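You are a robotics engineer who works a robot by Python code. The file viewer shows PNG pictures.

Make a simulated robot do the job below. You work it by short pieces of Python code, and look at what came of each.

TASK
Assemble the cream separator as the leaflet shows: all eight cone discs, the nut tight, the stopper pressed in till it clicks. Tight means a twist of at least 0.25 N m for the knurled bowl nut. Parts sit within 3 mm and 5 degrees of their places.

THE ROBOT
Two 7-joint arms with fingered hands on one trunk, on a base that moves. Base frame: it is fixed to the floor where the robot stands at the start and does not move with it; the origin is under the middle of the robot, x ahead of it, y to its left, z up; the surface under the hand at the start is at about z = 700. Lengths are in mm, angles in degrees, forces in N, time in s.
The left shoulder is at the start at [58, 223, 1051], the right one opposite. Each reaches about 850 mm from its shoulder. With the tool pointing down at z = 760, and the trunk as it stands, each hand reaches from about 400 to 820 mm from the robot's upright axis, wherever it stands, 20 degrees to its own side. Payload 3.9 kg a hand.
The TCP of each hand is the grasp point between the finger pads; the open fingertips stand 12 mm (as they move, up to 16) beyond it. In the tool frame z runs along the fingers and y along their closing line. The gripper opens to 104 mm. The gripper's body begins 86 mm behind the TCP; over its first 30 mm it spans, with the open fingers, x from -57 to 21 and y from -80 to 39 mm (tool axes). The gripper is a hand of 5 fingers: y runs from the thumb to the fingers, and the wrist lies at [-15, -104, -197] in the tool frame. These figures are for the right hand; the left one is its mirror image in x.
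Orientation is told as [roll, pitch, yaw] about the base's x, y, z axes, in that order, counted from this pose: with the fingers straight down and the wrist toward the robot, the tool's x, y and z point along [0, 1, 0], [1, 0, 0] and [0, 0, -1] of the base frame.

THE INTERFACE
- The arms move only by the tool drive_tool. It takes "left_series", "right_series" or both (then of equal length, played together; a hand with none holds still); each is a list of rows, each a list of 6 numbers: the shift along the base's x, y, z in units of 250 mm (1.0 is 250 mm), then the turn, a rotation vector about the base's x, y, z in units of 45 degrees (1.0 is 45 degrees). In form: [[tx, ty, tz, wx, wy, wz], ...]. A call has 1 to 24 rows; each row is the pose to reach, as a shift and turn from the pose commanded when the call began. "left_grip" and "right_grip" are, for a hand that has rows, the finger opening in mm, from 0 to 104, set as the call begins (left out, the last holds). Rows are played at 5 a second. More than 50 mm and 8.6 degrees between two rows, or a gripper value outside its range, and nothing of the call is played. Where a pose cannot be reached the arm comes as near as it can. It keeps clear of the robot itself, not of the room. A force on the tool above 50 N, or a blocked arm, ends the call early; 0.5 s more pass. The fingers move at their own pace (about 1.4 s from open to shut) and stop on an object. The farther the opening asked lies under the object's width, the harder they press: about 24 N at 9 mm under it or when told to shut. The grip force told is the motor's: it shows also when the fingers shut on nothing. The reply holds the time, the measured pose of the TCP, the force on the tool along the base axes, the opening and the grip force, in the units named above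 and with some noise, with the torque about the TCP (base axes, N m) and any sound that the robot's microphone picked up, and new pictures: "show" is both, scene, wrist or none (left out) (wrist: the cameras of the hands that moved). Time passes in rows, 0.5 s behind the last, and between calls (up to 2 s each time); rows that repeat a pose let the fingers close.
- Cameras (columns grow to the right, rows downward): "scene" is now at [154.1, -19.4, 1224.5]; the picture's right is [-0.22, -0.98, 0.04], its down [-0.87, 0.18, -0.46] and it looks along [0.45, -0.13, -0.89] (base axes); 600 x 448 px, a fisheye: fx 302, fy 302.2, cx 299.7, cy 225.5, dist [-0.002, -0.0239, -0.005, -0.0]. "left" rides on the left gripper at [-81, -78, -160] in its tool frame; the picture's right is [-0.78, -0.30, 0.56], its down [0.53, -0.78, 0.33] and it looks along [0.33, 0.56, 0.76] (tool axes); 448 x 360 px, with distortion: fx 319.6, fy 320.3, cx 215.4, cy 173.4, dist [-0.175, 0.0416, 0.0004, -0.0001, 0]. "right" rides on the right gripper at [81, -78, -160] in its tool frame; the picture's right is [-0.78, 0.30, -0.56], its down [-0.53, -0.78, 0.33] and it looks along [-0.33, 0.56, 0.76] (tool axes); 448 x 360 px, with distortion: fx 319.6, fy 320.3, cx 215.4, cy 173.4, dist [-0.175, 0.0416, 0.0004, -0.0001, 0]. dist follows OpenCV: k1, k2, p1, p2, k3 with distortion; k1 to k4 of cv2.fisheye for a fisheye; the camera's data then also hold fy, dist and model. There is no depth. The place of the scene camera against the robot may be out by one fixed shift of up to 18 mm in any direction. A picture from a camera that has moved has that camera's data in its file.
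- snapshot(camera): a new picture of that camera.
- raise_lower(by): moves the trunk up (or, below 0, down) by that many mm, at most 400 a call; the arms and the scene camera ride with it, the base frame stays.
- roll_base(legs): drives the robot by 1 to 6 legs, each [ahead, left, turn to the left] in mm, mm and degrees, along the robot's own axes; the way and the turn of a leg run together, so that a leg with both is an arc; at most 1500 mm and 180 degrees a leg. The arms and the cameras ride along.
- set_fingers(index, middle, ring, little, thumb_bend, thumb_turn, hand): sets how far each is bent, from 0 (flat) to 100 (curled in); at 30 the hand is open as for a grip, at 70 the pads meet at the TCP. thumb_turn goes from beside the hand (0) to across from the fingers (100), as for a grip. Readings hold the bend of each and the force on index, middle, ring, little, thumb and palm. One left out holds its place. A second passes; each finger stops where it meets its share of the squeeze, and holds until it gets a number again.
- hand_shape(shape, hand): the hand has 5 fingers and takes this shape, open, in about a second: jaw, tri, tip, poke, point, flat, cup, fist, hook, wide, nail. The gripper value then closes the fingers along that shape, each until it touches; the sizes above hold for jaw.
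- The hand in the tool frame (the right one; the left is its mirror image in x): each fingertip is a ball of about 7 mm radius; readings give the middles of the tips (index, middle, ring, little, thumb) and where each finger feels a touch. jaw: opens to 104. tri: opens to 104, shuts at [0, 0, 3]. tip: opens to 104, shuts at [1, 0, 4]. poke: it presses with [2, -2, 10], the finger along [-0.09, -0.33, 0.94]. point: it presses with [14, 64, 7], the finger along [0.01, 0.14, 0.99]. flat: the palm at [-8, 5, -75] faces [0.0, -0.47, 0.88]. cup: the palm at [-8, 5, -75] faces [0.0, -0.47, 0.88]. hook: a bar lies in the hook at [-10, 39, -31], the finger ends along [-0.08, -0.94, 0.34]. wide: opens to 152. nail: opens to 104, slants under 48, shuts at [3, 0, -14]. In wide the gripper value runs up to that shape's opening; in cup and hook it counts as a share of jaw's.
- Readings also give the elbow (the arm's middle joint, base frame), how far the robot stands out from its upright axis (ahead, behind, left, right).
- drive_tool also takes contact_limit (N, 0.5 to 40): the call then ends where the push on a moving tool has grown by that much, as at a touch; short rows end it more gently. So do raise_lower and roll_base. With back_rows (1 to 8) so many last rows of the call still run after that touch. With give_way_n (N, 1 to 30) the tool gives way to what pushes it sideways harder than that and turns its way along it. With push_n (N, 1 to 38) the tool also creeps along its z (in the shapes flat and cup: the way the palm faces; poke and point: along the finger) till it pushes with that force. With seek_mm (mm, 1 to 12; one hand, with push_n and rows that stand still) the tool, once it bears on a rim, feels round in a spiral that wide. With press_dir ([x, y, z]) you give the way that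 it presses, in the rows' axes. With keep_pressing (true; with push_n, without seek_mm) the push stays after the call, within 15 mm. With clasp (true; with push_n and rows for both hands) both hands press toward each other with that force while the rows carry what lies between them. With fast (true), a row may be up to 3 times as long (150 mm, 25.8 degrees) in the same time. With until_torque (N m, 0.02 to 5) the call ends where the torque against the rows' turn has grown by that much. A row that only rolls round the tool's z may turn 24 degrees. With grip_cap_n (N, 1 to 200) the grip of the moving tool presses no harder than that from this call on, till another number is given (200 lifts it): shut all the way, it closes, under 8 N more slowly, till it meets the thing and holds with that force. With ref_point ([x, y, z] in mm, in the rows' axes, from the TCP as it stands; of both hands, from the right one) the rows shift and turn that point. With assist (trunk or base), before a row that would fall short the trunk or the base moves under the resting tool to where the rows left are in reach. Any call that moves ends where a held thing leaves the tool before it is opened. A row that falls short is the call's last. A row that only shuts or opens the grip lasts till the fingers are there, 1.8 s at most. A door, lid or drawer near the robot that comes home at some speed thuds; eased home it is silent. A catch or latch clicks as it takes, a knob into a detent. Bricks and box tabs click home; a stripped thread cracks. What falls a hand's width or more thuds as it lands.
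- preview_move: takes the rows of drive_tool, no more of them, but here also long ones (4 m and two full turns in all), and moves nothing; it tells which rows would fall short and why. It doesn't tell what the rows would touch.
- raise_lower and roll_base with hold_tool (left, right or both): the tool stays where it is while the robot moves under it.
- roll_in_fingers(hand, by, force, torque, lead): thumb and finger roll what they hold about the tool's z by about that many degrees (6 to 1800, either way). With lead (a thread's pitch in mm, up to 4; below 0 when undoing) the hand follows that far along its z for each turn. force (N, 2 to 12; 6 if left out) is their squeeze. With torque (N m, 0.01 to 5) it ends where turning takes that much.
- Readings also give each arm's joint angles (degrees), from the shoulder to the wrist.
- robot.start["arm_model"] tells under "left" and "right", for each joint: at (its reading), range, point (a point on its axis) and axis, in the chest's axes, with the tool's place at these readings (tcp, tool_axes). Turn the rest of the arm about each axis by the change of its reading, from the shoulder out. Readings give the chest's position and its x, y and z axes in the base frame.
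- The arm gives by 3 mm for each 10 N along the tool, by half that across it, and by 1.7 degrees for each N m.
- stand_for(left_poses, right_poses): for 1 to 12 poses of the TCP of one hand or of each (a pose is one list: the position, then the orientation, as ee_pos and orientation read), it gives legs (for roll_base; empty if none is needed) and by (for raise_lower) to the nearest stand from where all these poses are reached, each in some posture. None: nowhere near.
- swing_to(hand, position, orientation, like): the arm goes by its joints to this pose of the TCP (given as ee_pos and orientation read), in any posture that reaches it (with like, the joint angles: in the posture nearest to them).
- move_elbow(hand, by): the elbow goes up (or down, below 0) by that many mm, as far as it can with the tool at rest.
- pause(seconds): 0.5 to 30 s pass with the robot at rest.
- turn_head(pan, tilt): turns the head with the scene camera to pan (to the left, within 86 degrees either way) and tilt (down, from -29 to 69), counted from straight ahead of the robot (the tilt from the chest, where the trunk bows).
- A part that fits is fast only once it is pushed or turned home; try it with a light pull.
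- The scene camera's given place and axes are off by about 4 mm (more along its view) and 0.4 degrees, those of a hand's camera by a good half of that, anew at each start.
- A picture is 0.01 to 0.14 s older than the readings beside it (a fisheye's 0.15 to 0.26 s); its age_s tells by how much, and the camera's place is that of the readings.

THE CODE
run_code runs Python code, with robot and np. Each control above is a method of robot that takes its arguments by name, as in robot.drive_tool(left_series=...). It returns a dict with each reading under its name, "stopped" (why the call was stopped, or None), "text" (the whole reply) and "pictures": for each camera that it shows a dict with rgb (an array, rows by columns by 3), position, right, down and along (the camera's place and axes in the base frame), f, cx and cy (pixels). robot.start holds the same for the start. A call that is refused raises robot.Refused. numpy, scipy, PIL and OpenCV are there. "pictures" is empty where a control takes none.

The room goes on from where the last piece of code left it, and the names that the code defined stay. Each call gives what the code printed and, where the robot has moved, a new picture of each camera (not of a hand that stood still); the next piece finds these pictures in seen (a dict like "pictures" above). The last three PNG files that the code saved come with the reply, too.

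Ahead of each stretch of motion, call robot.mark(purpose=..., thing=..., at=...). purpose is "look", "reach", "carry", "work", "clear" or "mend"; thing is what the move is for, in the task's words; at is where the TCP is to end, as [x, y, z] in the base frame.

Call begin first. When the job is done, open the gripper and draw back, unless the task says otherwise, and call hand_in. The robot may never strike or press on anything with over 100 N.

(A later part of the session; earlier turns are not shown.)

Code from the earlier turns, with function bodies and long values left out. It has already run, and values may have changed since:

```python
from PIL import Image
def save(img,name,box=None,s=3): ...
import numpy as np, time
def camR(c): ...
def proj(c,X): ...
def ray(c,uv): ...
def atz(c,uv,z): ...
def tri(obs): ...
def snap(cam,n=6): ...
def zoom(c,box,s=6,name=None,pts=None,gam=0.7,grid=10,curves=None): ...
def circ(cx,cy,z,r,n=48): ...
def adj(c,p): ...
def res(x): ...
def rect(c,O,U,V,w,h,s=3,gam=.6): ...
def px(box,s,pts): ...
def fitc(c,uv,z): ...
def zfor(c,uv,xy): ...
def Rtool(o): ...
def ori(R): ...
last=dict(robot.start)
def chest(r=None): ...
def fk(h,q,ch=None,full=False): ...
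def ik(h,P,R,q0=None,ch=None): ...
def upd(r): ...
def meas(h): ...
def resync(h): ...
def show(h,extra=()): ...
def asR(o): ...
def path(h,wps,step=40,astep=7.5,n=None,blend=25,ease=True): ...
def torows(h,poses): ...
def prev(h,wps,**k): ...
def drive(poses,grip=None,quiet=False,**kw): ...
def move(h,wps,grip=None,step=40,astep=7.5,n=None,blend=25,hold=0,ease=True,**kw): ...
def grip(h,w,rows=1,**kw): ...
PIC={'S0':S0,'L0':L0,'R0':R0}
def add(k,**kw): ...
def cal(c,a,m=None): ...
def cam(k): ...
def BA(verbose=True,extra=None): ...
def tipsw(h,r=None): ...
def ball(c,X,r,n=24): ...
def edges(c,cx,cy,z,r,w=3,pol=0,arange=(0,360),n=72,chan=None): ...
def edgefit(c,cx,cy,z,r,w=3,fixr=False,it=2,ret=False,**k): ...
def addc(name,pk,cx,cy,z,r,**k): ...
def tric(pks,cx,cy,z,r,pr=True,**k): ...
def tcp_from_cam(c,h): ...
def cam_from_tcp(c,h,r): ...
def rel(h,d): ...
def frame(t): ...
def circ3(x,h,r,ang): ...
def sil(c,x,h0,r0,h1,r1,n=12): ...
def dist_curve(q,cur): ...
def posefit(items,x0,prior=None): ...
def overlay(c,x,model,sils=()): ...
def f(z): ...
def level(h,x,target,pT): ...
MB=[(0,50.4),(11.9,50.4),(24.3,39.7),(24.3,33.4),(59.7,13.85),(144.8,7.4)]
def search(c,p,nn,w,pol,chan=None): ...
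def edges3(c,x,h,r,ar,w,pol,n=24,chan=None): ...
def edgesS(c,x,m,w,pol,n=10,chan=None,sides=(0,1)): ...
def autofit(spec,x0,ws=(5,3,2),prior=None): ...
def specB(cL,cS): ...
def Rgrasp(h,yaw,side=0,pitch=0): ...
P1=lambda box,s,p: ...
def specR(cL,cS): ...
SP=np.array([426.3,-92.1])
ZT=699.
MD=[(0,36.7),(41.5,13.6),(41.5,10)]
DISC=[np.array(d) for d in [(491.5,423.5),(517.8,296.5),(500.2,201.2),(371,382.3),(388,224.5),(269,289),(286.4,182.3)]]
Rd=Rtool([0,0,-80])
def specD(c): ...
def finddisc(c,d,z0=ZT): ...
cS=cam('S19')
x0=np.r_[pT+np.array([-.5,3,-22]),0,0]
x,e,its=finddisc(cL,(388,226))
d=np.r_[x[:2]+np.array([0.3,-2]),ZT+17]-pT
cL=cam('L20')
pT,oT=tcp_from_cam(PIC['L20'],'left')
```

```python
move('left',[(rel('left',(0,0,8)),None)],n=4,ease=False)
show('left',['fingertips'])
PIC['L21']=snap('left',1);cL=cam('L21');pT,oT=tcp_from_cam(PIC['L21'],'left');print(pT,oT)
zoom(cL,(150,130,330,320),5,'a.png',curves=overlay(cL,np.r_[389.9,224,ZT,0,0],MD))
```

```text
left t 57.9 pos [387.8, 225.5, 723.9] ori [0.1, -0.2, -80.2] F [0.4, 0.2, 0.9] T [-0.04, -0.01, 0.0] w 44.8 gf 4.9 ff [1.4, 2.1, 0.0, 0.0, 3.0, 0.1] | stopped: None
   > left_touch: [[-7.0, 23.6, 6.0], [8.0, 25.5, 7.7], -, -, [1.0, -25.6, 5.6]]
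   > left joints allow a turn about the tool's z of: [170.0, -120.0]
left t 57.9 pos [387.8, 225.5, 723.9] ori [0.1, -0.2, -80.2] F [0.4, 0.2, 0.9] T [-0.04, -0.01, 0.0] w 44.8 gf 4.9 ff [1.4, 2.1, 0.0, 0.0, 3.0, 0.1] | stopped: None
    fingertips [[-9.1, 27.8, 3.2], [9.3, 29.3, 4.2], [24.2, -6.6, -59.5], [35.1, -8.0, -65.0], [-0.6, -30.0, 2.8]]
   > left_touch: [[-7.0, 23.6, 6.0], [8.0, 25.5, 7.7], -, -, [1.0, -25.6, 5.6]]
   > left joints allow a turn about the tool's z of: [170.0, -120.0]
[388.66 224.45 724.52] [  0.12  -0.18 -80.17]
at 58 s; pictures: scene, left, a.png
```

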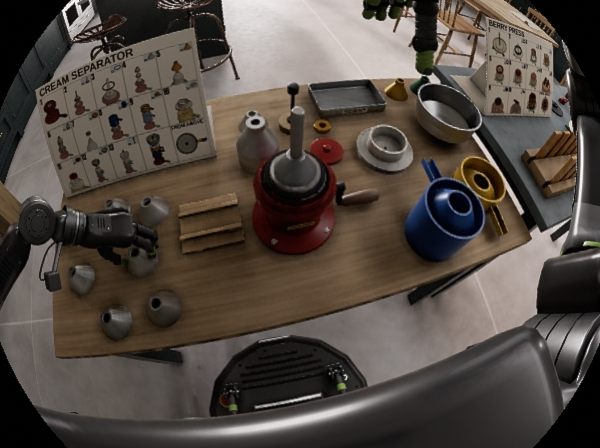

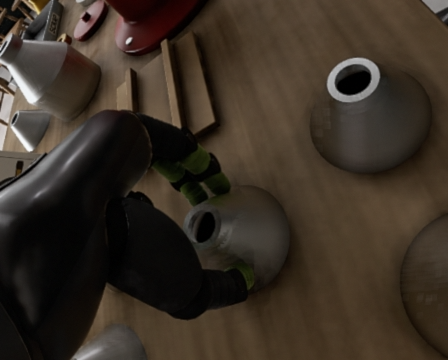

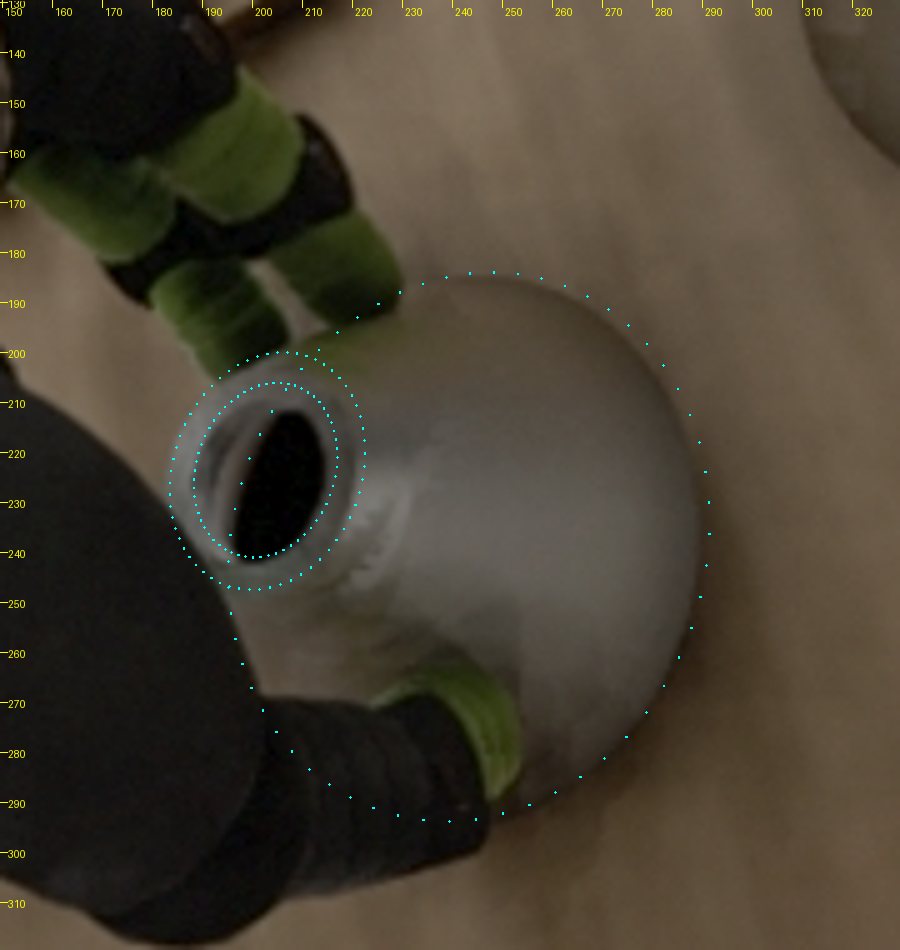

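```python
ims=[zoom(cam(k),(140,110,260,230),5,grid=10) for k in('L17','L2','L3','L19','L8','L11')]
W=Image.new('RGB',(1800,1200))
for i,im in enumerate(ims): W.paste(im,((i%3)*600,(i//3)*600))
W.save('a.png')
ims=[zoom(cam(k),b,7,grid=10) for k,b in(('S5',(255,55,345,140)),('S8',(250,60,340,145)))]
W=Image.new('RGB',(1260,600))
for i,im in enumerate(ims): W.paste(im,(i*630,0))
W.save('b.png')
zoom(cam('L20'),(165,185,235,255),14,'c.png',gam=0.55)
```

```text
at 58 s; pictures: a.png, b.png, c.png
```

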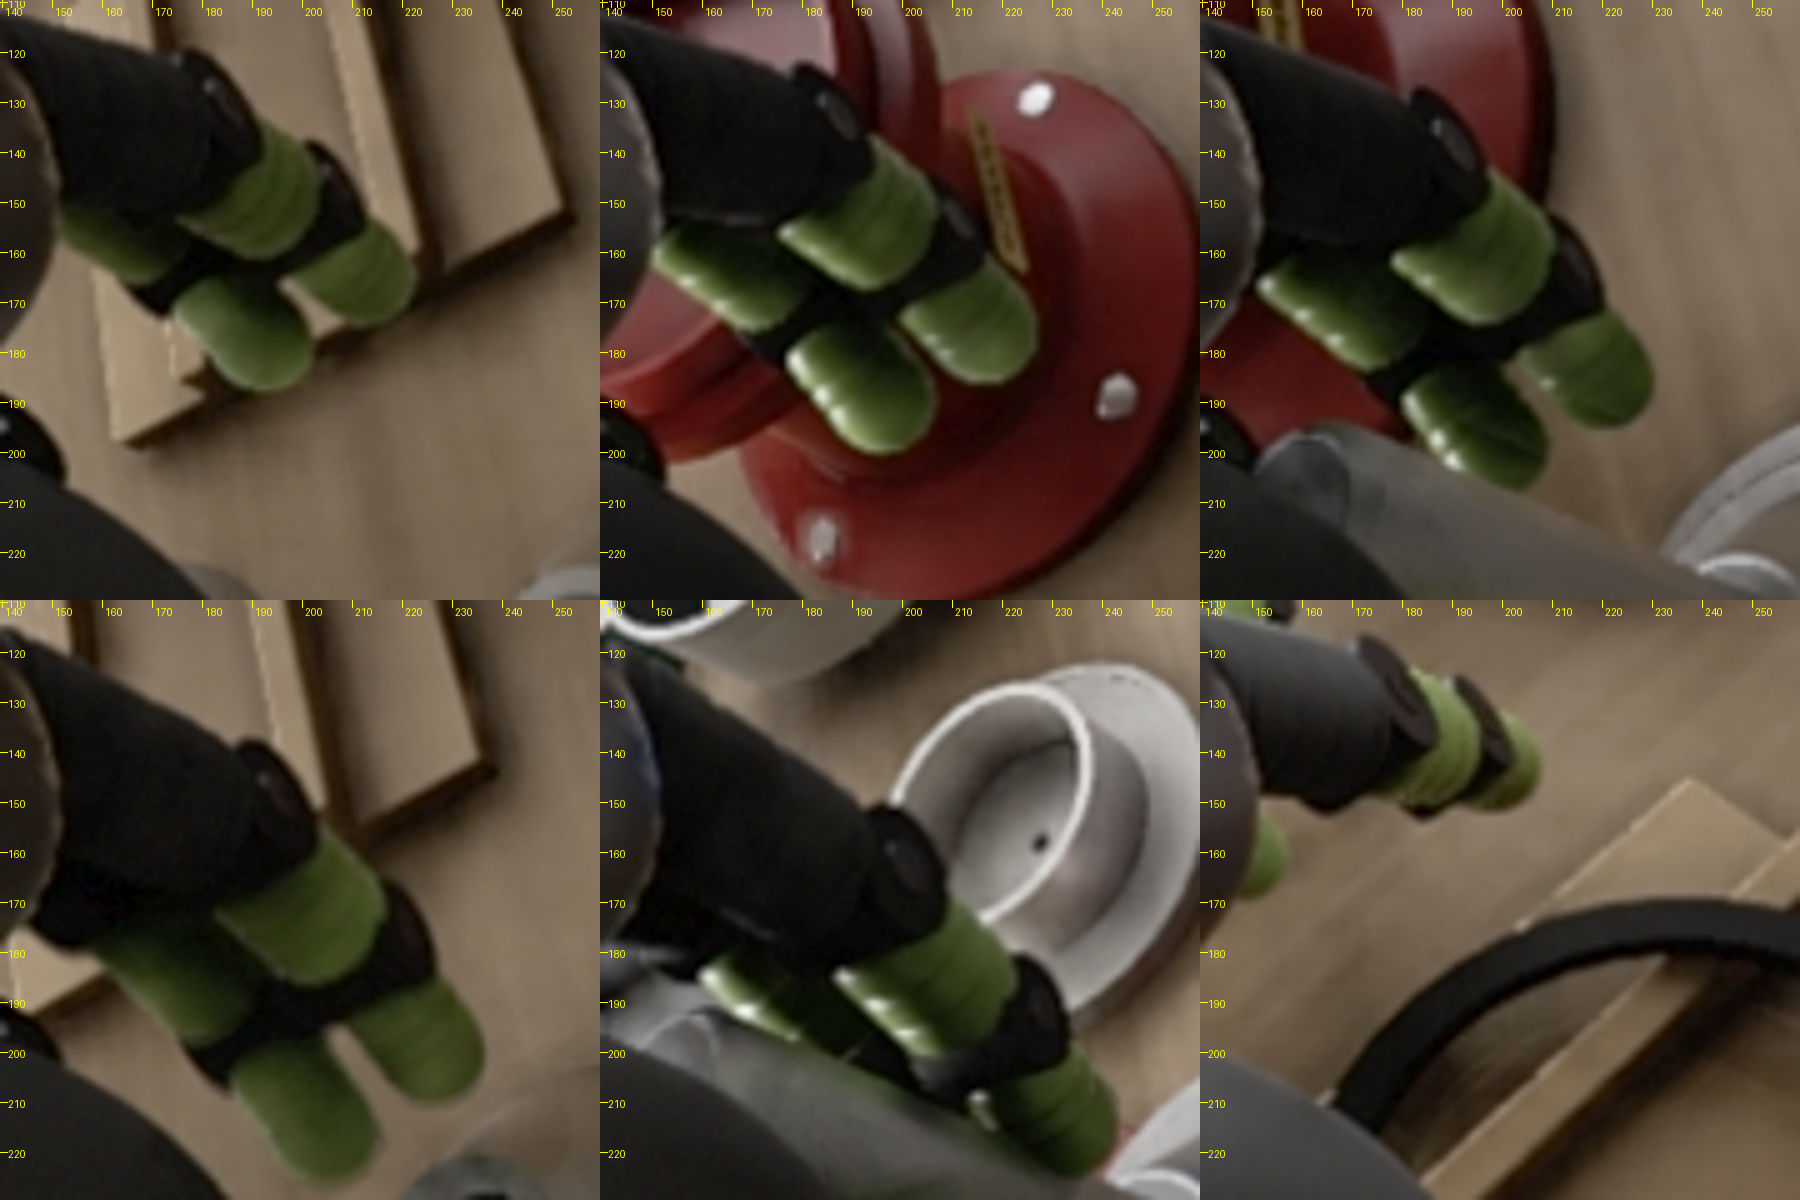

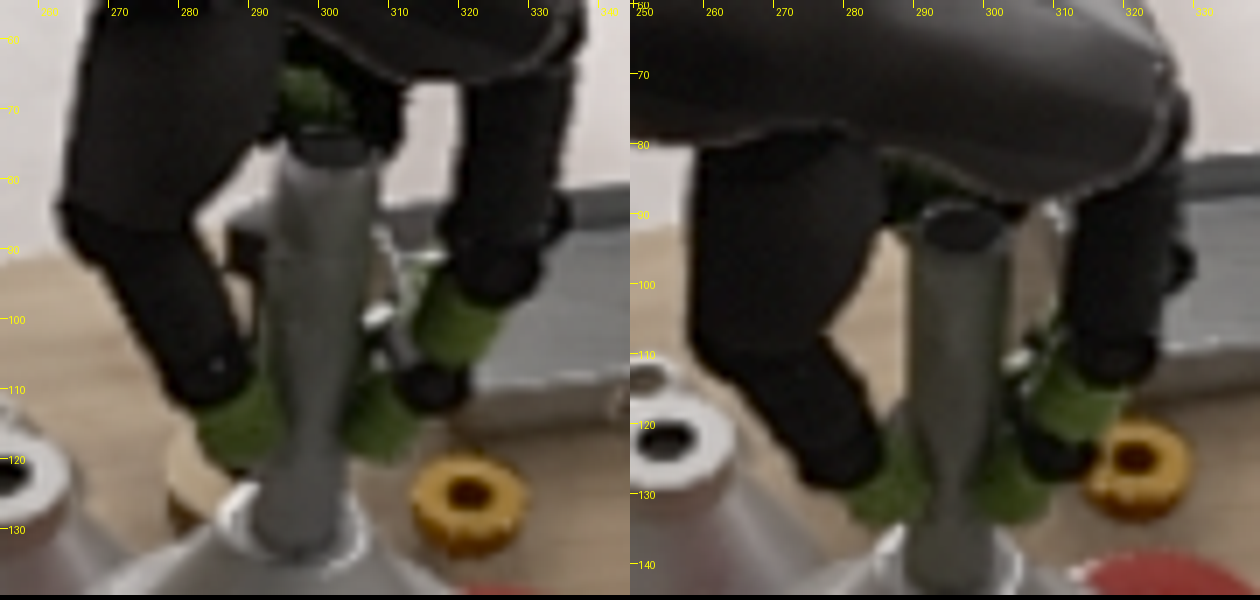

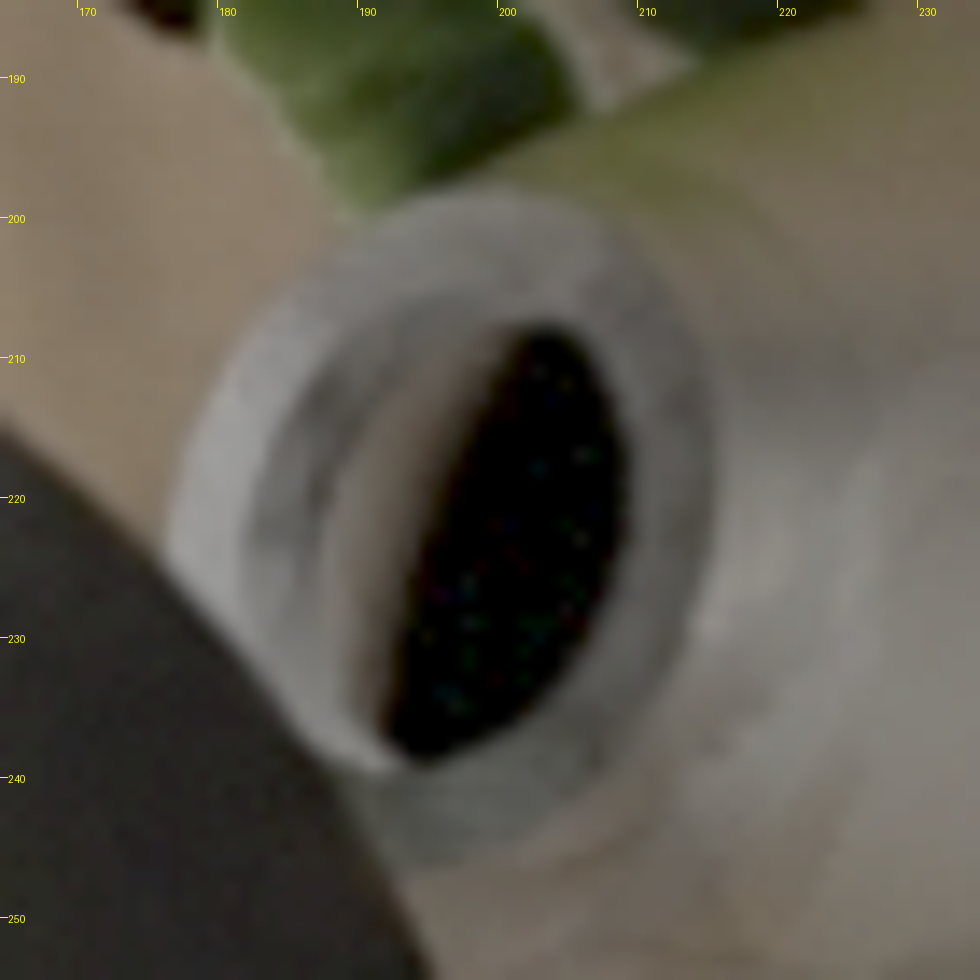

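```python
def toolcam(k,h='left'):
    c=cam(k);pT,oT=tcp_from_cam(PIC[k],h);R=Rtool(oT);c=dict(c);c['position']=R.T@(c['position']-pT)
    for a in('right','down','along'): c[a]=R.T@c[a]
    return c
def atx(c,uv,x):
    r=ray(c,uv)[0];return c['position']+r*(x-c['position'][0])/r[0]
for k,pip,dip,tip in[('L17',(183.9,128.9),(206.5,146.5),(-8.8,46.3,4)),('L2',(187.9,132.5),(211.1,153.1),(-9,37.6,3.3)),('L3',(190.5,137.9),(214.9,161.9),(-9,29.5,3.7)),('L19',(194.5,148.5),(221.5,175.1),(-9.4,18.3,4.1)),('L8',(199.5,163.1),(228.1,190.5),(-10.2,6.7,4.2))]:
    c=toolcam(k)
    for xs in(-16,-18):
        P=atx(c,pip,xs-1);D=atx(c,dip,xs);v=np.array(tip[1:])-D[1:]
        print(k,xs,'PIP',P[1:],'DIP',D[1:],'len',np.linalg.norm(P[1:]-D[1:]).round(1),np.linalg.norm(v).round(1),'slant',np.degrees(np.arctan2(-v[0],v[1])).round(0))
print('tri',tri([(cam('L5'),np.array((228.5,187.))),(cam('S5'),np.array((255+432/7-.5,55+385/7-.5)))]),tri([(cam('L5'),np.array((202.5,159.))),(cam('S5'),np.array((255+487/7-.5,55+265/7-.5)))]),tcp_from_cam(PIC['L5'],'left'))
```

```text
L17 -16 PIP [ 49.11 -35.48] DIP [ 48.86 -11.48] len 24.0 15.7 slant 9.0
L17 -18 PIP [ 45.01 -39.38] DIP [ 44.84 -16.07] len 23.3 20.1 slant -4.0
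L2 -16 PIP [ 48.2  -32.08] DIP [44.81 -8.34] len 24.0 13.7 slant 32.0
L2 -18 PIP [ 44.13 -36.08] DIP [ 40.91 -13.03] len 23.3 16.7 slant 11.0
L3 -16 PIP [ 44.28 -31.16] DIP [37.73 -7.71] len 24.3 14.1 slant 36.0
L3 -18 PIP [ 40.34 -35.19] DIP [ 34.05 -12.42] len 23.6 16.7 slant 16.0
L19 -16 PIP [ 36.09 -30.76] DIP [28.11 -5.47] len 26.5 13.7 slant 46.0
L19 -18 PIP [ 32.4 -34.8] DIP [ 24.73 -10.25] len 25.7 15.7 slant 24.0
L8 -16 PIP [ 25.14 -30.84] DIP [16.73 -4.56] len 27.6 13.3 slant 49.0
L8 -18 PIP [ 21.81 -34.89] DIP [13.72 -9.37] len 26.8 15.3 slant 27.0
tri (array([ 406.21, -110.68,  990.42]), [array([0.1, 0.2]), array([ 0.1, -0.1])]) (array([ 403.85, -116.85, 1017.52]), [array([-0.1, -0.1]), array([-0.1,  0.1])]) (array([424.14, -94.08, 977.71]), array([  0.11,   0.18, -80.17]))
at 58 s; pictures: none, as the robot has not moved
```

```python
robot.mark(purpose='mend',thing='cone disc',at=[386,240,762])
move('left',[((386,240,765),None)],grip=60,n=4)
upd(robot.hand_shape(shape='tip',hand='left'));show('left',['fingertips'])
grip('left',20)
show('left',['fingertips','bend'])
PIC['L22']=snap('left',2);cL=cam('L22');pT,oT=tcp_from_cam(PIC['L22'],'left');print(pT,oT)
x,e,its=finddisc(cL,(389.5,224.5));print(x,e)
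T=pT+np.array(last['left_fingertips'])@Rtool(oT).T;print(T)
zoom(cL,(150,130,330,320),5,'a.png',curves=overlay(cL,x,MD)+[ball(cL,t,7) for t in T])
```

```text
left t 59.3 pos [387.5, 239.5, 764.0] ori [0.1, -0.2, -80.2] F [0.4, -0.2, 0.2] T [0.02, 0.0, -0.02] w 58.5 gf 0.0 ff [0.1, 0.0, 0.0, 0.1, 0.1, 0.1] | stopped: None
   > left joints allow a turn about the tool's z of: [170.0, -170.0]
left t 60.2 pos [387.8, 239.3, 763.9] ori [0.1, -0.2, -80.1] F [0.0, 0.6, -1.4] T [-0.01, 0.01, -0.01] w 95.4 gf 0.0 ff [0.0, 0.1, 0.0, 0.0, 0.0, 0.1] | stopped: None
    fingertips [[-0.9, 56.1, 2.9], [9.2, -3.3, -44.8], [24.3, -6.3, -55.8], [35.5, -8.4, -62.2], [0.6, -58.9, 2.3]]
left t 62.4 pos [387.7, 239.4, 763.8] ori [0.1, -0.2, -80.1] F [0.6, -0.5, -0.7] T [-0.04, 0.01, 0.0] w 21.4 gf 0.0 ff [0.1, 0.0, 0.0, 0.0, 0.1, 0.0] | stopped: None
   > left joints allow a turn about the tool's z of: [170.0, -170.0]
left t 62.4 pos [387.7, 239.4, 763.8] ori [0.1, -0.2, -80.1] F [0.6, -0.5, -0.7] T [-0.04, 0.01, 0.0] w 21.4 gf 0.0 ff [0.1, 0.0, 0.0, 0.0, 0.1, 0.0] | stopped: None
    fingertips [[0.0, 15.9, 3.9], [9.1, -2.7, -47.0], [24.8, -6.6, -55.9], [35.5, -8.4, -62.2], [-0.1, -18.4, 3.2]]
    bend [62.0, 93.0, 95.0, 96.0, 62.0, 100.0]
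   > left joints allow a turn about the tool's z of: [170.0, -170.0]
[386.76 240.28 764.87] [  0.15  -0.19 -80.14]
[391.76 227.42 699.11   0.     0.01] 0.6846802394051148
[[389.49 224.6  761.02]
 [395.11 244.63 811.88]
 [409.89 251.18 820.81]
 [420.1  254.8  827.13]
 [383.52 258.38 761.61]]
at 62 s; pictures: scene, left, a.png
```

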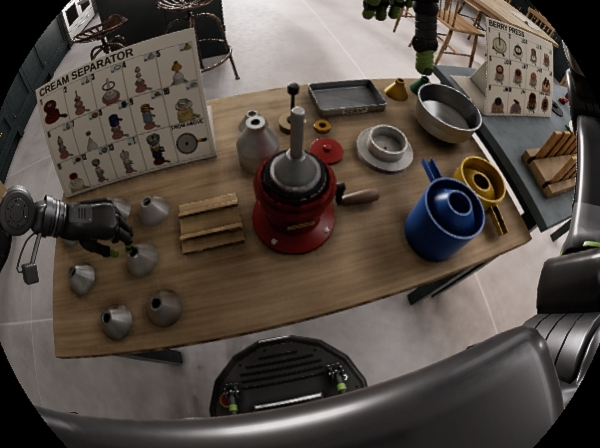

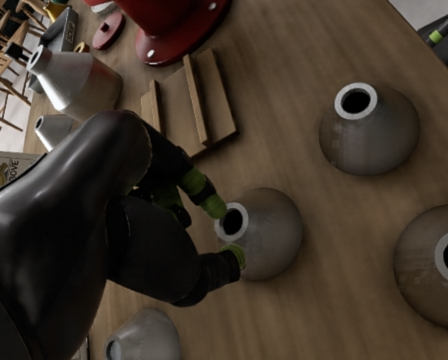

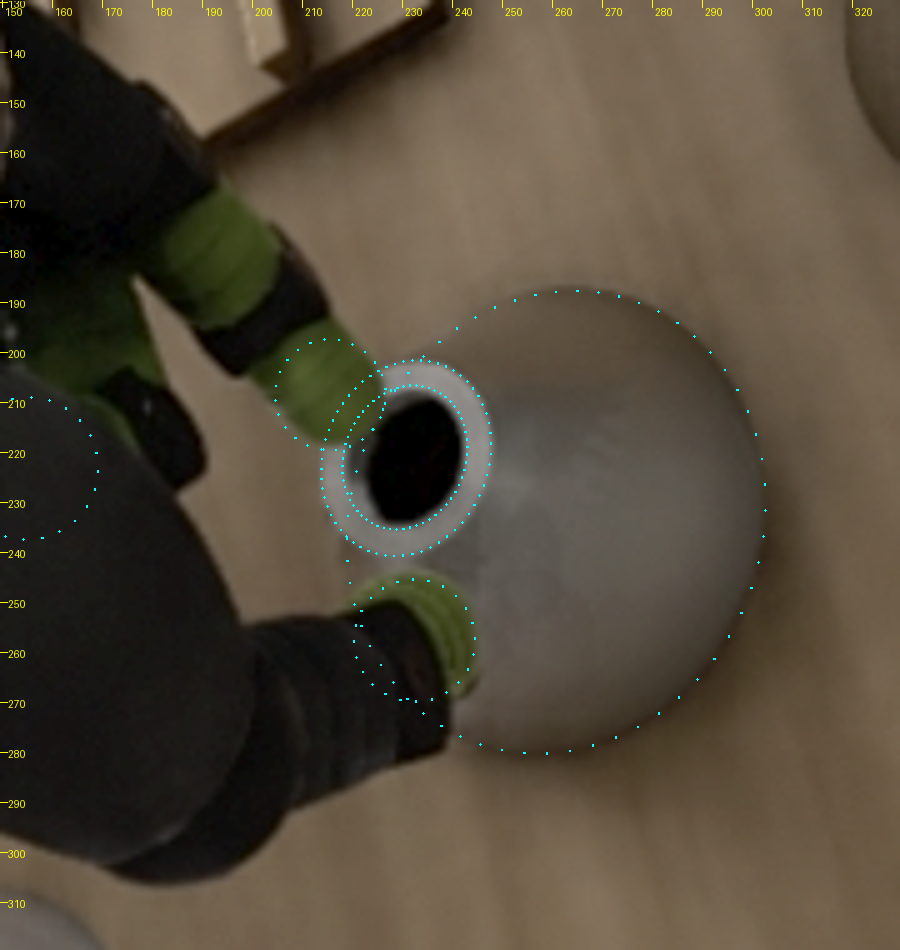

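```python
yd=Rd[:,1]
d=np.r_[x[:2],ZT+41.5-8]-0.8*yd-T[0];print(d)
move('left',[(rel('left',(d[0],d[1],-10)),None),(rel('left',d),None)],step=6,blend=3,ease=False,contact_limit=4)
show('left',['fingertips'])
grip('left',0,grip_cap_n=8)
show('left',['fingertips'])
PIC['L23']=snap('left',2);cL=cam('L23');pT,oT=tcp_from_cam(PIC['L23'],'left');print(pT,oT)
T=pT+np.array(last['left_fingertips'])@Rtool(oT).T;print(T)
zoom(cL,(150,130,330,320),5,'a.png',curves=overlay(cL,x,MD)+[ball(cL,t,7) for t in T])
```

```text
[  2.13   3.6  -28.52]
left t 64.0 pos [387.6, 243.1, 735.8] ori [0.1, -0.3, -80.2] F [0.3, 0.0, 0.9] T [0.01, -0.01, -0.01] w 21.3 gf 0.1 ff [0.1, 0.0, 0.1, 0.0, 0.1, 0.0] | stopped: None
   > left joints allow a turn about the tool's z of: [160.0, -120.0]
left t 64.0 pos [387.6, 243.1, 735.8] ori [0.1, -0.3, -80.2] F [0.3, 0.0, 0.9] T [0.01, -0.01, -0.01] w 21.3 gf 0.1 ff [0.1, 0.0, 0.1, 0.0, 0.1, 0.0] | stopped: None
    fingertips [[0.3, 16.8, 3.4], [8.9, -3.9, -47.3], [25.3, -6.9, -54.7], [36.6, -7.6, -60.1], [-0.1, -18.4, 3.2]]
   > left joints allow a turn about the tool's z of: [160.0, -120.0]
left t 65.9 pos [387.5, 243.3, 736.1] ori [0.1, -0.2, -80.1] F [-0.3, 1.2, 0.3] T [0.01, -0.01, -0.02] w 6.5 gf 7.9 ff [7.0, 0.0, 0.0, 0.1, 6.8, 0.0] | stopped: None
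   > left_touch: [[-0.2, 5.0, -0.2], -, -, -, [0.4, -3.9, 4.9]]
   > left joints allow a turn about the tool's z of: [160.0, -120.0]
left t 65.9 pos [387.5, 243.3, 736.1] ori [0.1, -0.2, -80.1] F [-0.3, 1.2, 0.3] T [0.01, -0.01, -0.02] w 6.5 gf 7.9 ff [7.0, 0.0, 0.0, 0.1, 6.8, 0.0] | stopped: None
    fingertips [[-1.4, 8.3, 2.9], [9.0, -3.3, -54.1], [25.6, -6.9, -60.3], [35.7, -8.0, -66.4], [0.4, -8.7, 2.1]]
   > left_touch: [[-0.2, 5.0, -0.2], -, -, -, [0.4, -3.9, 4.9]]
   > left joints allow a turn about the tool's z of: [160.0, -120.0]
[387.5  243.61 737.24] [  0.12  -0.05 -80.15]
[[387.54 235.19 734.34]
 [395.68 248.43 791.35]
 [411.41 254.82 797.58]
 [421.16 257.64 803.7 ]
 [386.41 252.25 735.13]]
at 66 s; pictures: scene, left, a.png
```

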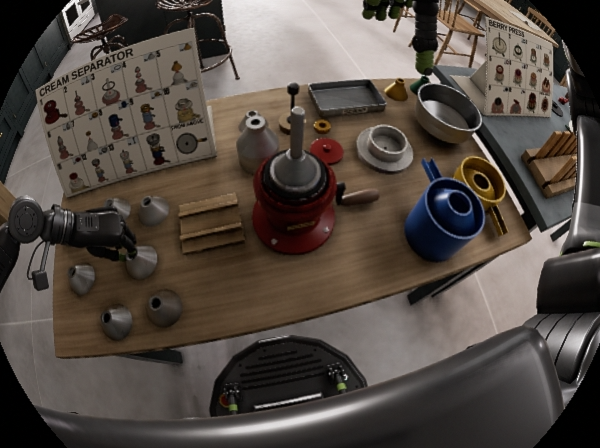

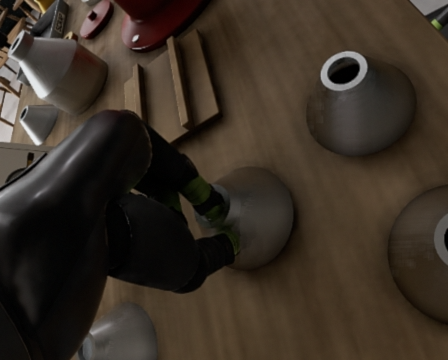

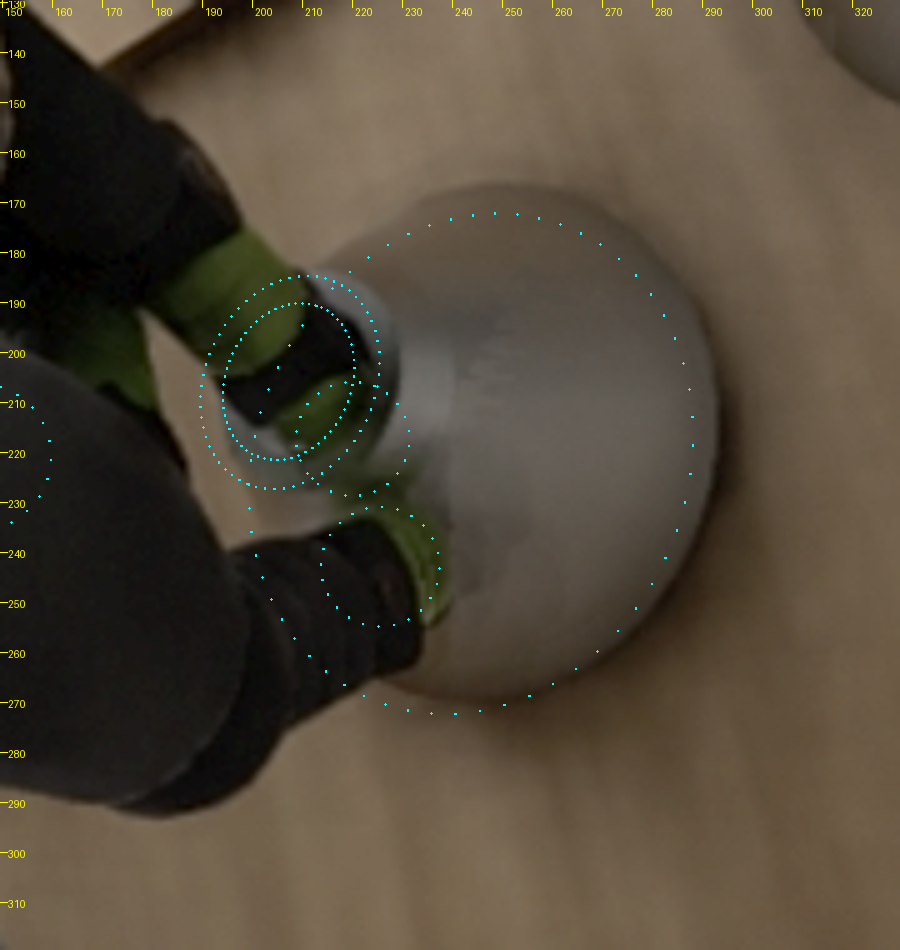

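```python
robot.mark(purpose='carry',thing='cone disc',at=[424,-78,986])
move('left',[(rel('left',(0,0,40)),None)],n=4)
show('left',['fingertips'])
PIC['L24']=snap('left',2);PIC['S24']=snap('scene',2);cL=cam('L24');cS=cam('S24');pT,oT=tcp_from_cam(PIC['L24'],'left');print(pT,oT)
x0=np.r_[pT+np.array([2.7,-16,-38]),0,0]
zoom(cL,(150,130,330,320),5,'a.png',curves=overlay(cL,x0,MD))
zoom(cS,(90,205,190,295),8,'b.png',curves=overlay(cS,x0,MD))
```

```text
left t 67.2 pos [389.5, 243.8, 778.3] ori [0.1, -0.2, -80.1] F [-0.1, 0.2, 0.1] T [0.0, 0.0, -0.01] w 6.3 gf 8.1 ff [8.4, 0.0, 0.0, 0.0, 5.4, 0.0] | stopped: None
   > left_touch: [[-1.1, 5.0, 0.3], -, -, -, [0.4, -3.0, 4.1]]
   > left joints allow a turn about the tool's z of: [160.0, -170.0]
left t 67.2 pos [389.5, 243.8, 778.3] ori [0.1, -0.2, -80.1] F [-0.1, 0.2, 0.1] T [0.0, 0.0, -0.01] w 6.3 gf 8.1 ff [8.4, 0.0, 0.0, 0.0, 5.4, 0.0] | stopped: None
    fingertips [[-1.4, 8.3, 2.9], [9.4, -1.7, -58.7], [25.5, -4.9, -65.8], [37.3, -6.3, -70.6], [0.2, -8.0, 2.2]]
   > left_touch: [[-1.1, 5.0, 0.3], -, -, -, [0.4, -3.0, 4.1]]
   > left joints allow a turn about the tool's z of: [160.0, -170.0]
[388.48 244.97 777.72] [  0.11  -0.12 -80.18]
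at 67 s; pictures: scene, left, a.png, b.png
```

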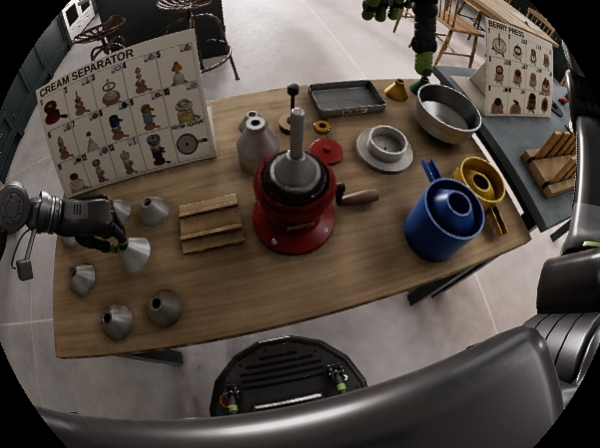

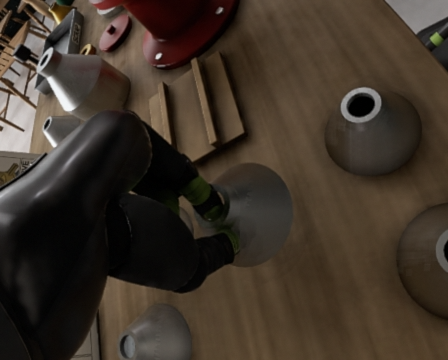

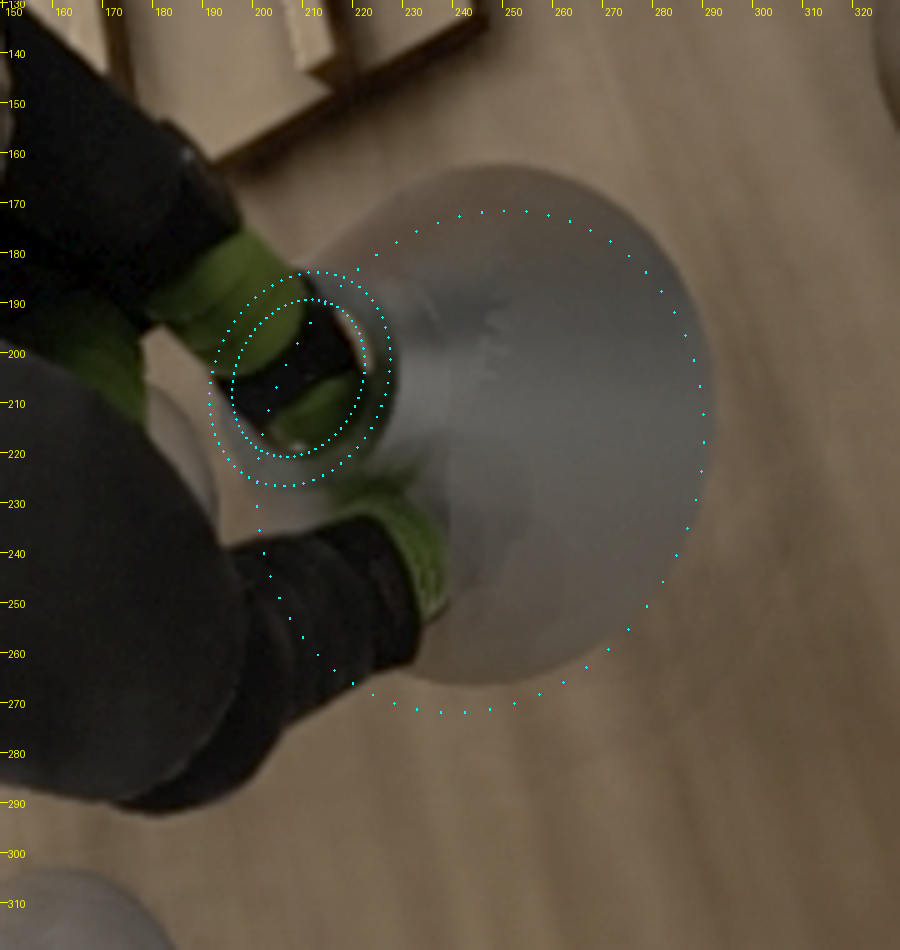

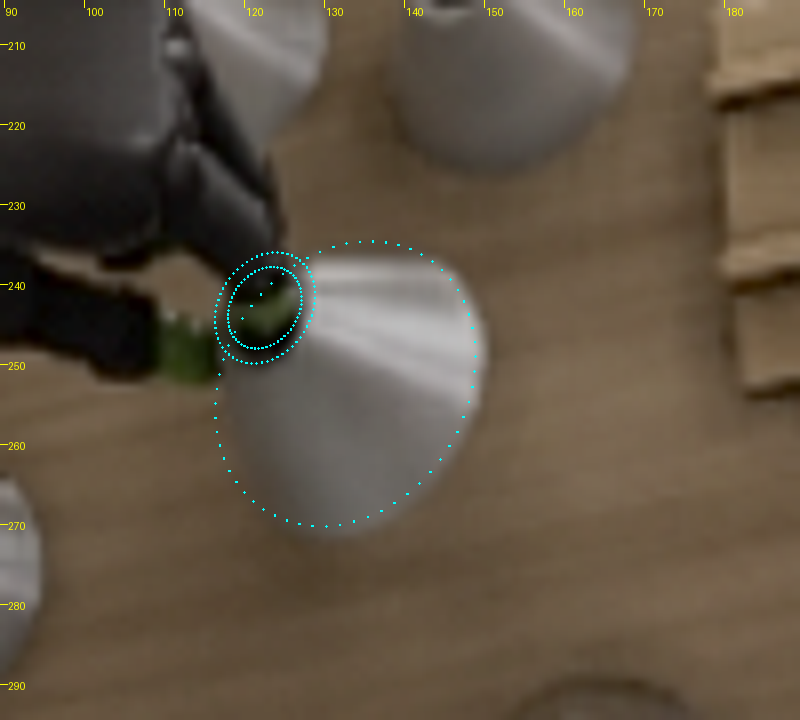

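```python
def specH(cL,cS=None):
    sp=[(cL,('c',0,36.6),(-75,135),0),(cL,('c',41.5,13.4),(-60,100),0)]
    if cS is not None: sp+=[(cS,('c',0,36.6),(-100,100),0),(cS,('s',4,34.4,30,19.8),None,0)]
    return sp
x,e,its=autofit(specH(cL,cS),x0+np.array([-1,-3,1,1,4]),ws=(5,3,2));print(x,e)
def intool(P,pT,oT): return Rtool(oT).T@(P-pT)
top=circ3(x,41.5,0,[0])[0];print('top in tool',intool(top,pT,oT),'axis',Rtool(oT).T@frame(x[3:5])[2])
zoom(cL,(170,150,310,290),6,'a.png',curves=overlay(cL,x,MD),pts=np.vstack([q for c,m,q in its if c is cL]))
zoom(cS,(100,225,165,285),10,'b.png',curves=overlay(cS,x,MD),pts=np.vstack([q for c,m,q in its if c is cS]))
```

```text
[386.87 225.14 739.59   8.42   7.68] 0.7663046734139658
top in tool [ 1.91 14.9  -2.53] axis [ 0.17 -0.1  -0.98]
at 67 s; pictures: a.png, b.png
```

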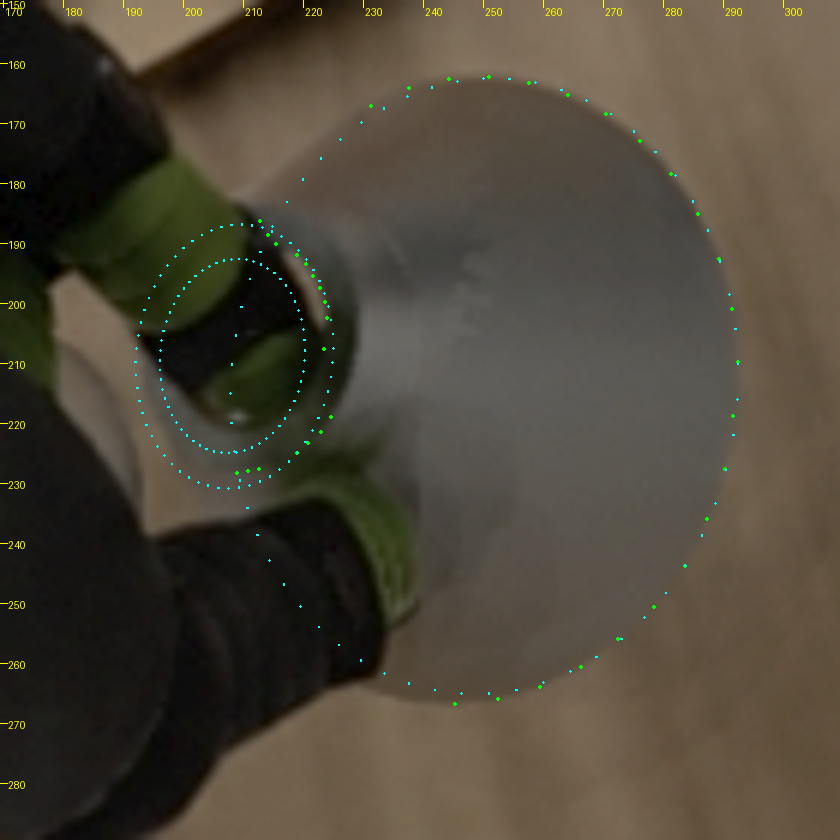

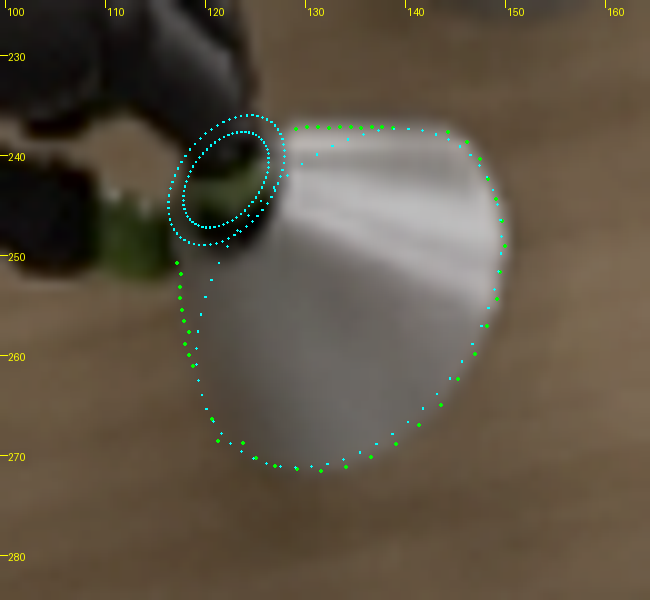

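```python
q=px((170,150),6,[(245,202),(300,222),(345,275),(359,340),(338,415),(280,460)])
its2=[it for it in its if not(it[0] is cL and it[1][1]==41.5)]+[(cL,('c',41.5,13.4),q)]*2
x,e=posefit(its2,x);print(x,e)
top=circ3(x,41.5,0,[0])[0];print('top in tool',intool(top,pT,oT),'axis',Rtool(oT).T@frame(x[3:5])[2])
zoom(cL,(170,150,310,290),6,'a.png',curves=overlay(cL,x,MD))
```

```text
[387.36 225.01 740.06   3.8    7.09] 0.6901030130901716
top in tool [-0.94 14.91 -3.4 ] axis [ 0.09 -0.11 -0.99]
at 67 s; pictures: a.png
```

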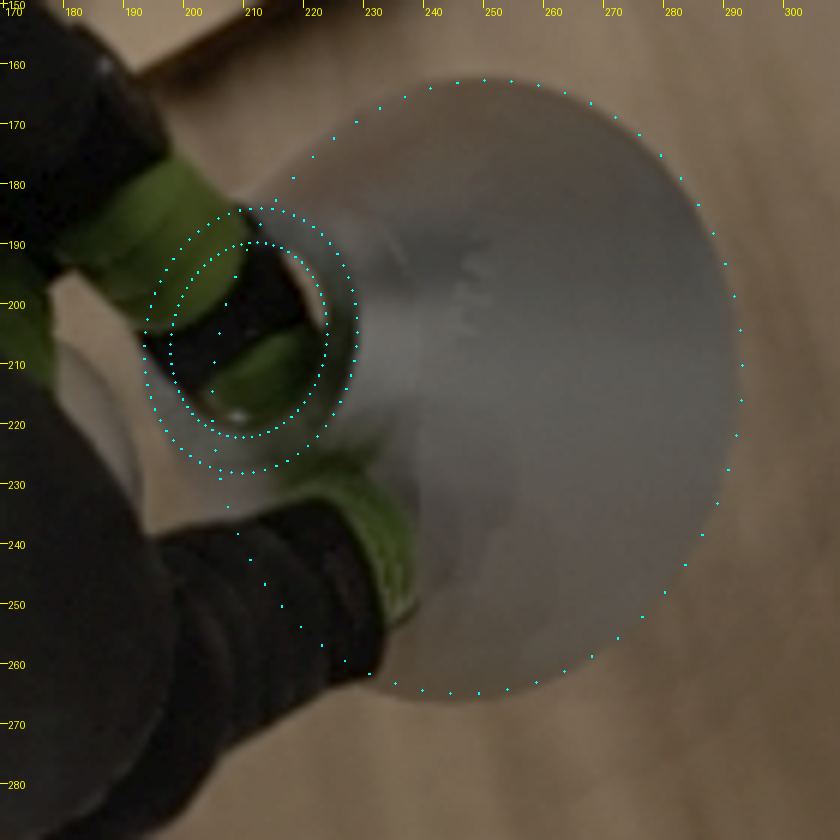

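```python
HOLE=np.array([-1,15.3,0]);PT=np.r_[SP,0]-Rd@HOLE;print(PT)
move('left',[((405,130,930),None),((418,10,1026),None),((PT[0],PT[1],1026),None)],step=42,blend=30,hold=1)
show('left',['fingertips'])
PIC['L25']=snap('left',2);PIC['S25']=snap('scene',3);cL=cam('L25');cS=cam('S25');pT,oT=tcp_from_cam(PIC['L25'],'left');print(pT,oT)
x0=np.r_[pT+np.array([-1.1,-20,-37.7]),3.8,7]
zoom(cL,(170,140,400,350),5,'a.png',curves=overlay(cL,x0,MD)+overlay(cL,np.r_[SP,829,0,0],MB[1:4]+[(7,55.4),(7,59.3)]))
zoom(cS,(245,40,350,210),7,'b.png',curves=overlay(cS,x0,MD)+overlay(cS,np.r_[SP,829,0,0],MB[3:]))
```

```text
[424.63 -76.86   0.  ]
left t 71.0 pos [425.6, -78.5, 1026.4] ori [0.1, -0.2, -80.1] F [0.1, 0.4, -0.2] T [0.0, 0.03, 0.01] w 6.8 gf 8.4 ff [7.7, 0.0, 0.1, 0.0, 5.2, 0.1] | stopped: None
   > left_touch: [[-0.6, 5.5, 0.4], -, -, -, [0.1, -2.5, 3.9]]
   > left joints allow a turn about the tool's z of: [100.0, -110.0]
left t 71.0 pos [425.6, -78.5, 1026.4] ori [0.1, -0.2, -80.1] F [0.1, 0.4, -0.2] T [0.0, 0.03, 0.01] w 6.8 gf 8.4 ff [7.7, 0.0, 0.1, 0.0, 5.2, 0.1] | stopped: None
    fingertips [[-1.4, 8.3, 2.9], [9.4, -1.7, -58.7], [25.3, -3.6, -66.5], [37.3, -6.3, -70.6], [0.2, -8.0, 2.2]]
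   > left_touch: [[-0.6, 5.5, 0.4], -, -, -, [0.1, -2.5, 3.9]]
   > left joints allow a turn about the tool's z of: [100.0, -110.0]
[ 425.8   -76.83 1025.42] [  0.08  -0.01 -80.12]
at 71 s; pictures: scene, left, a.png, b.png
```

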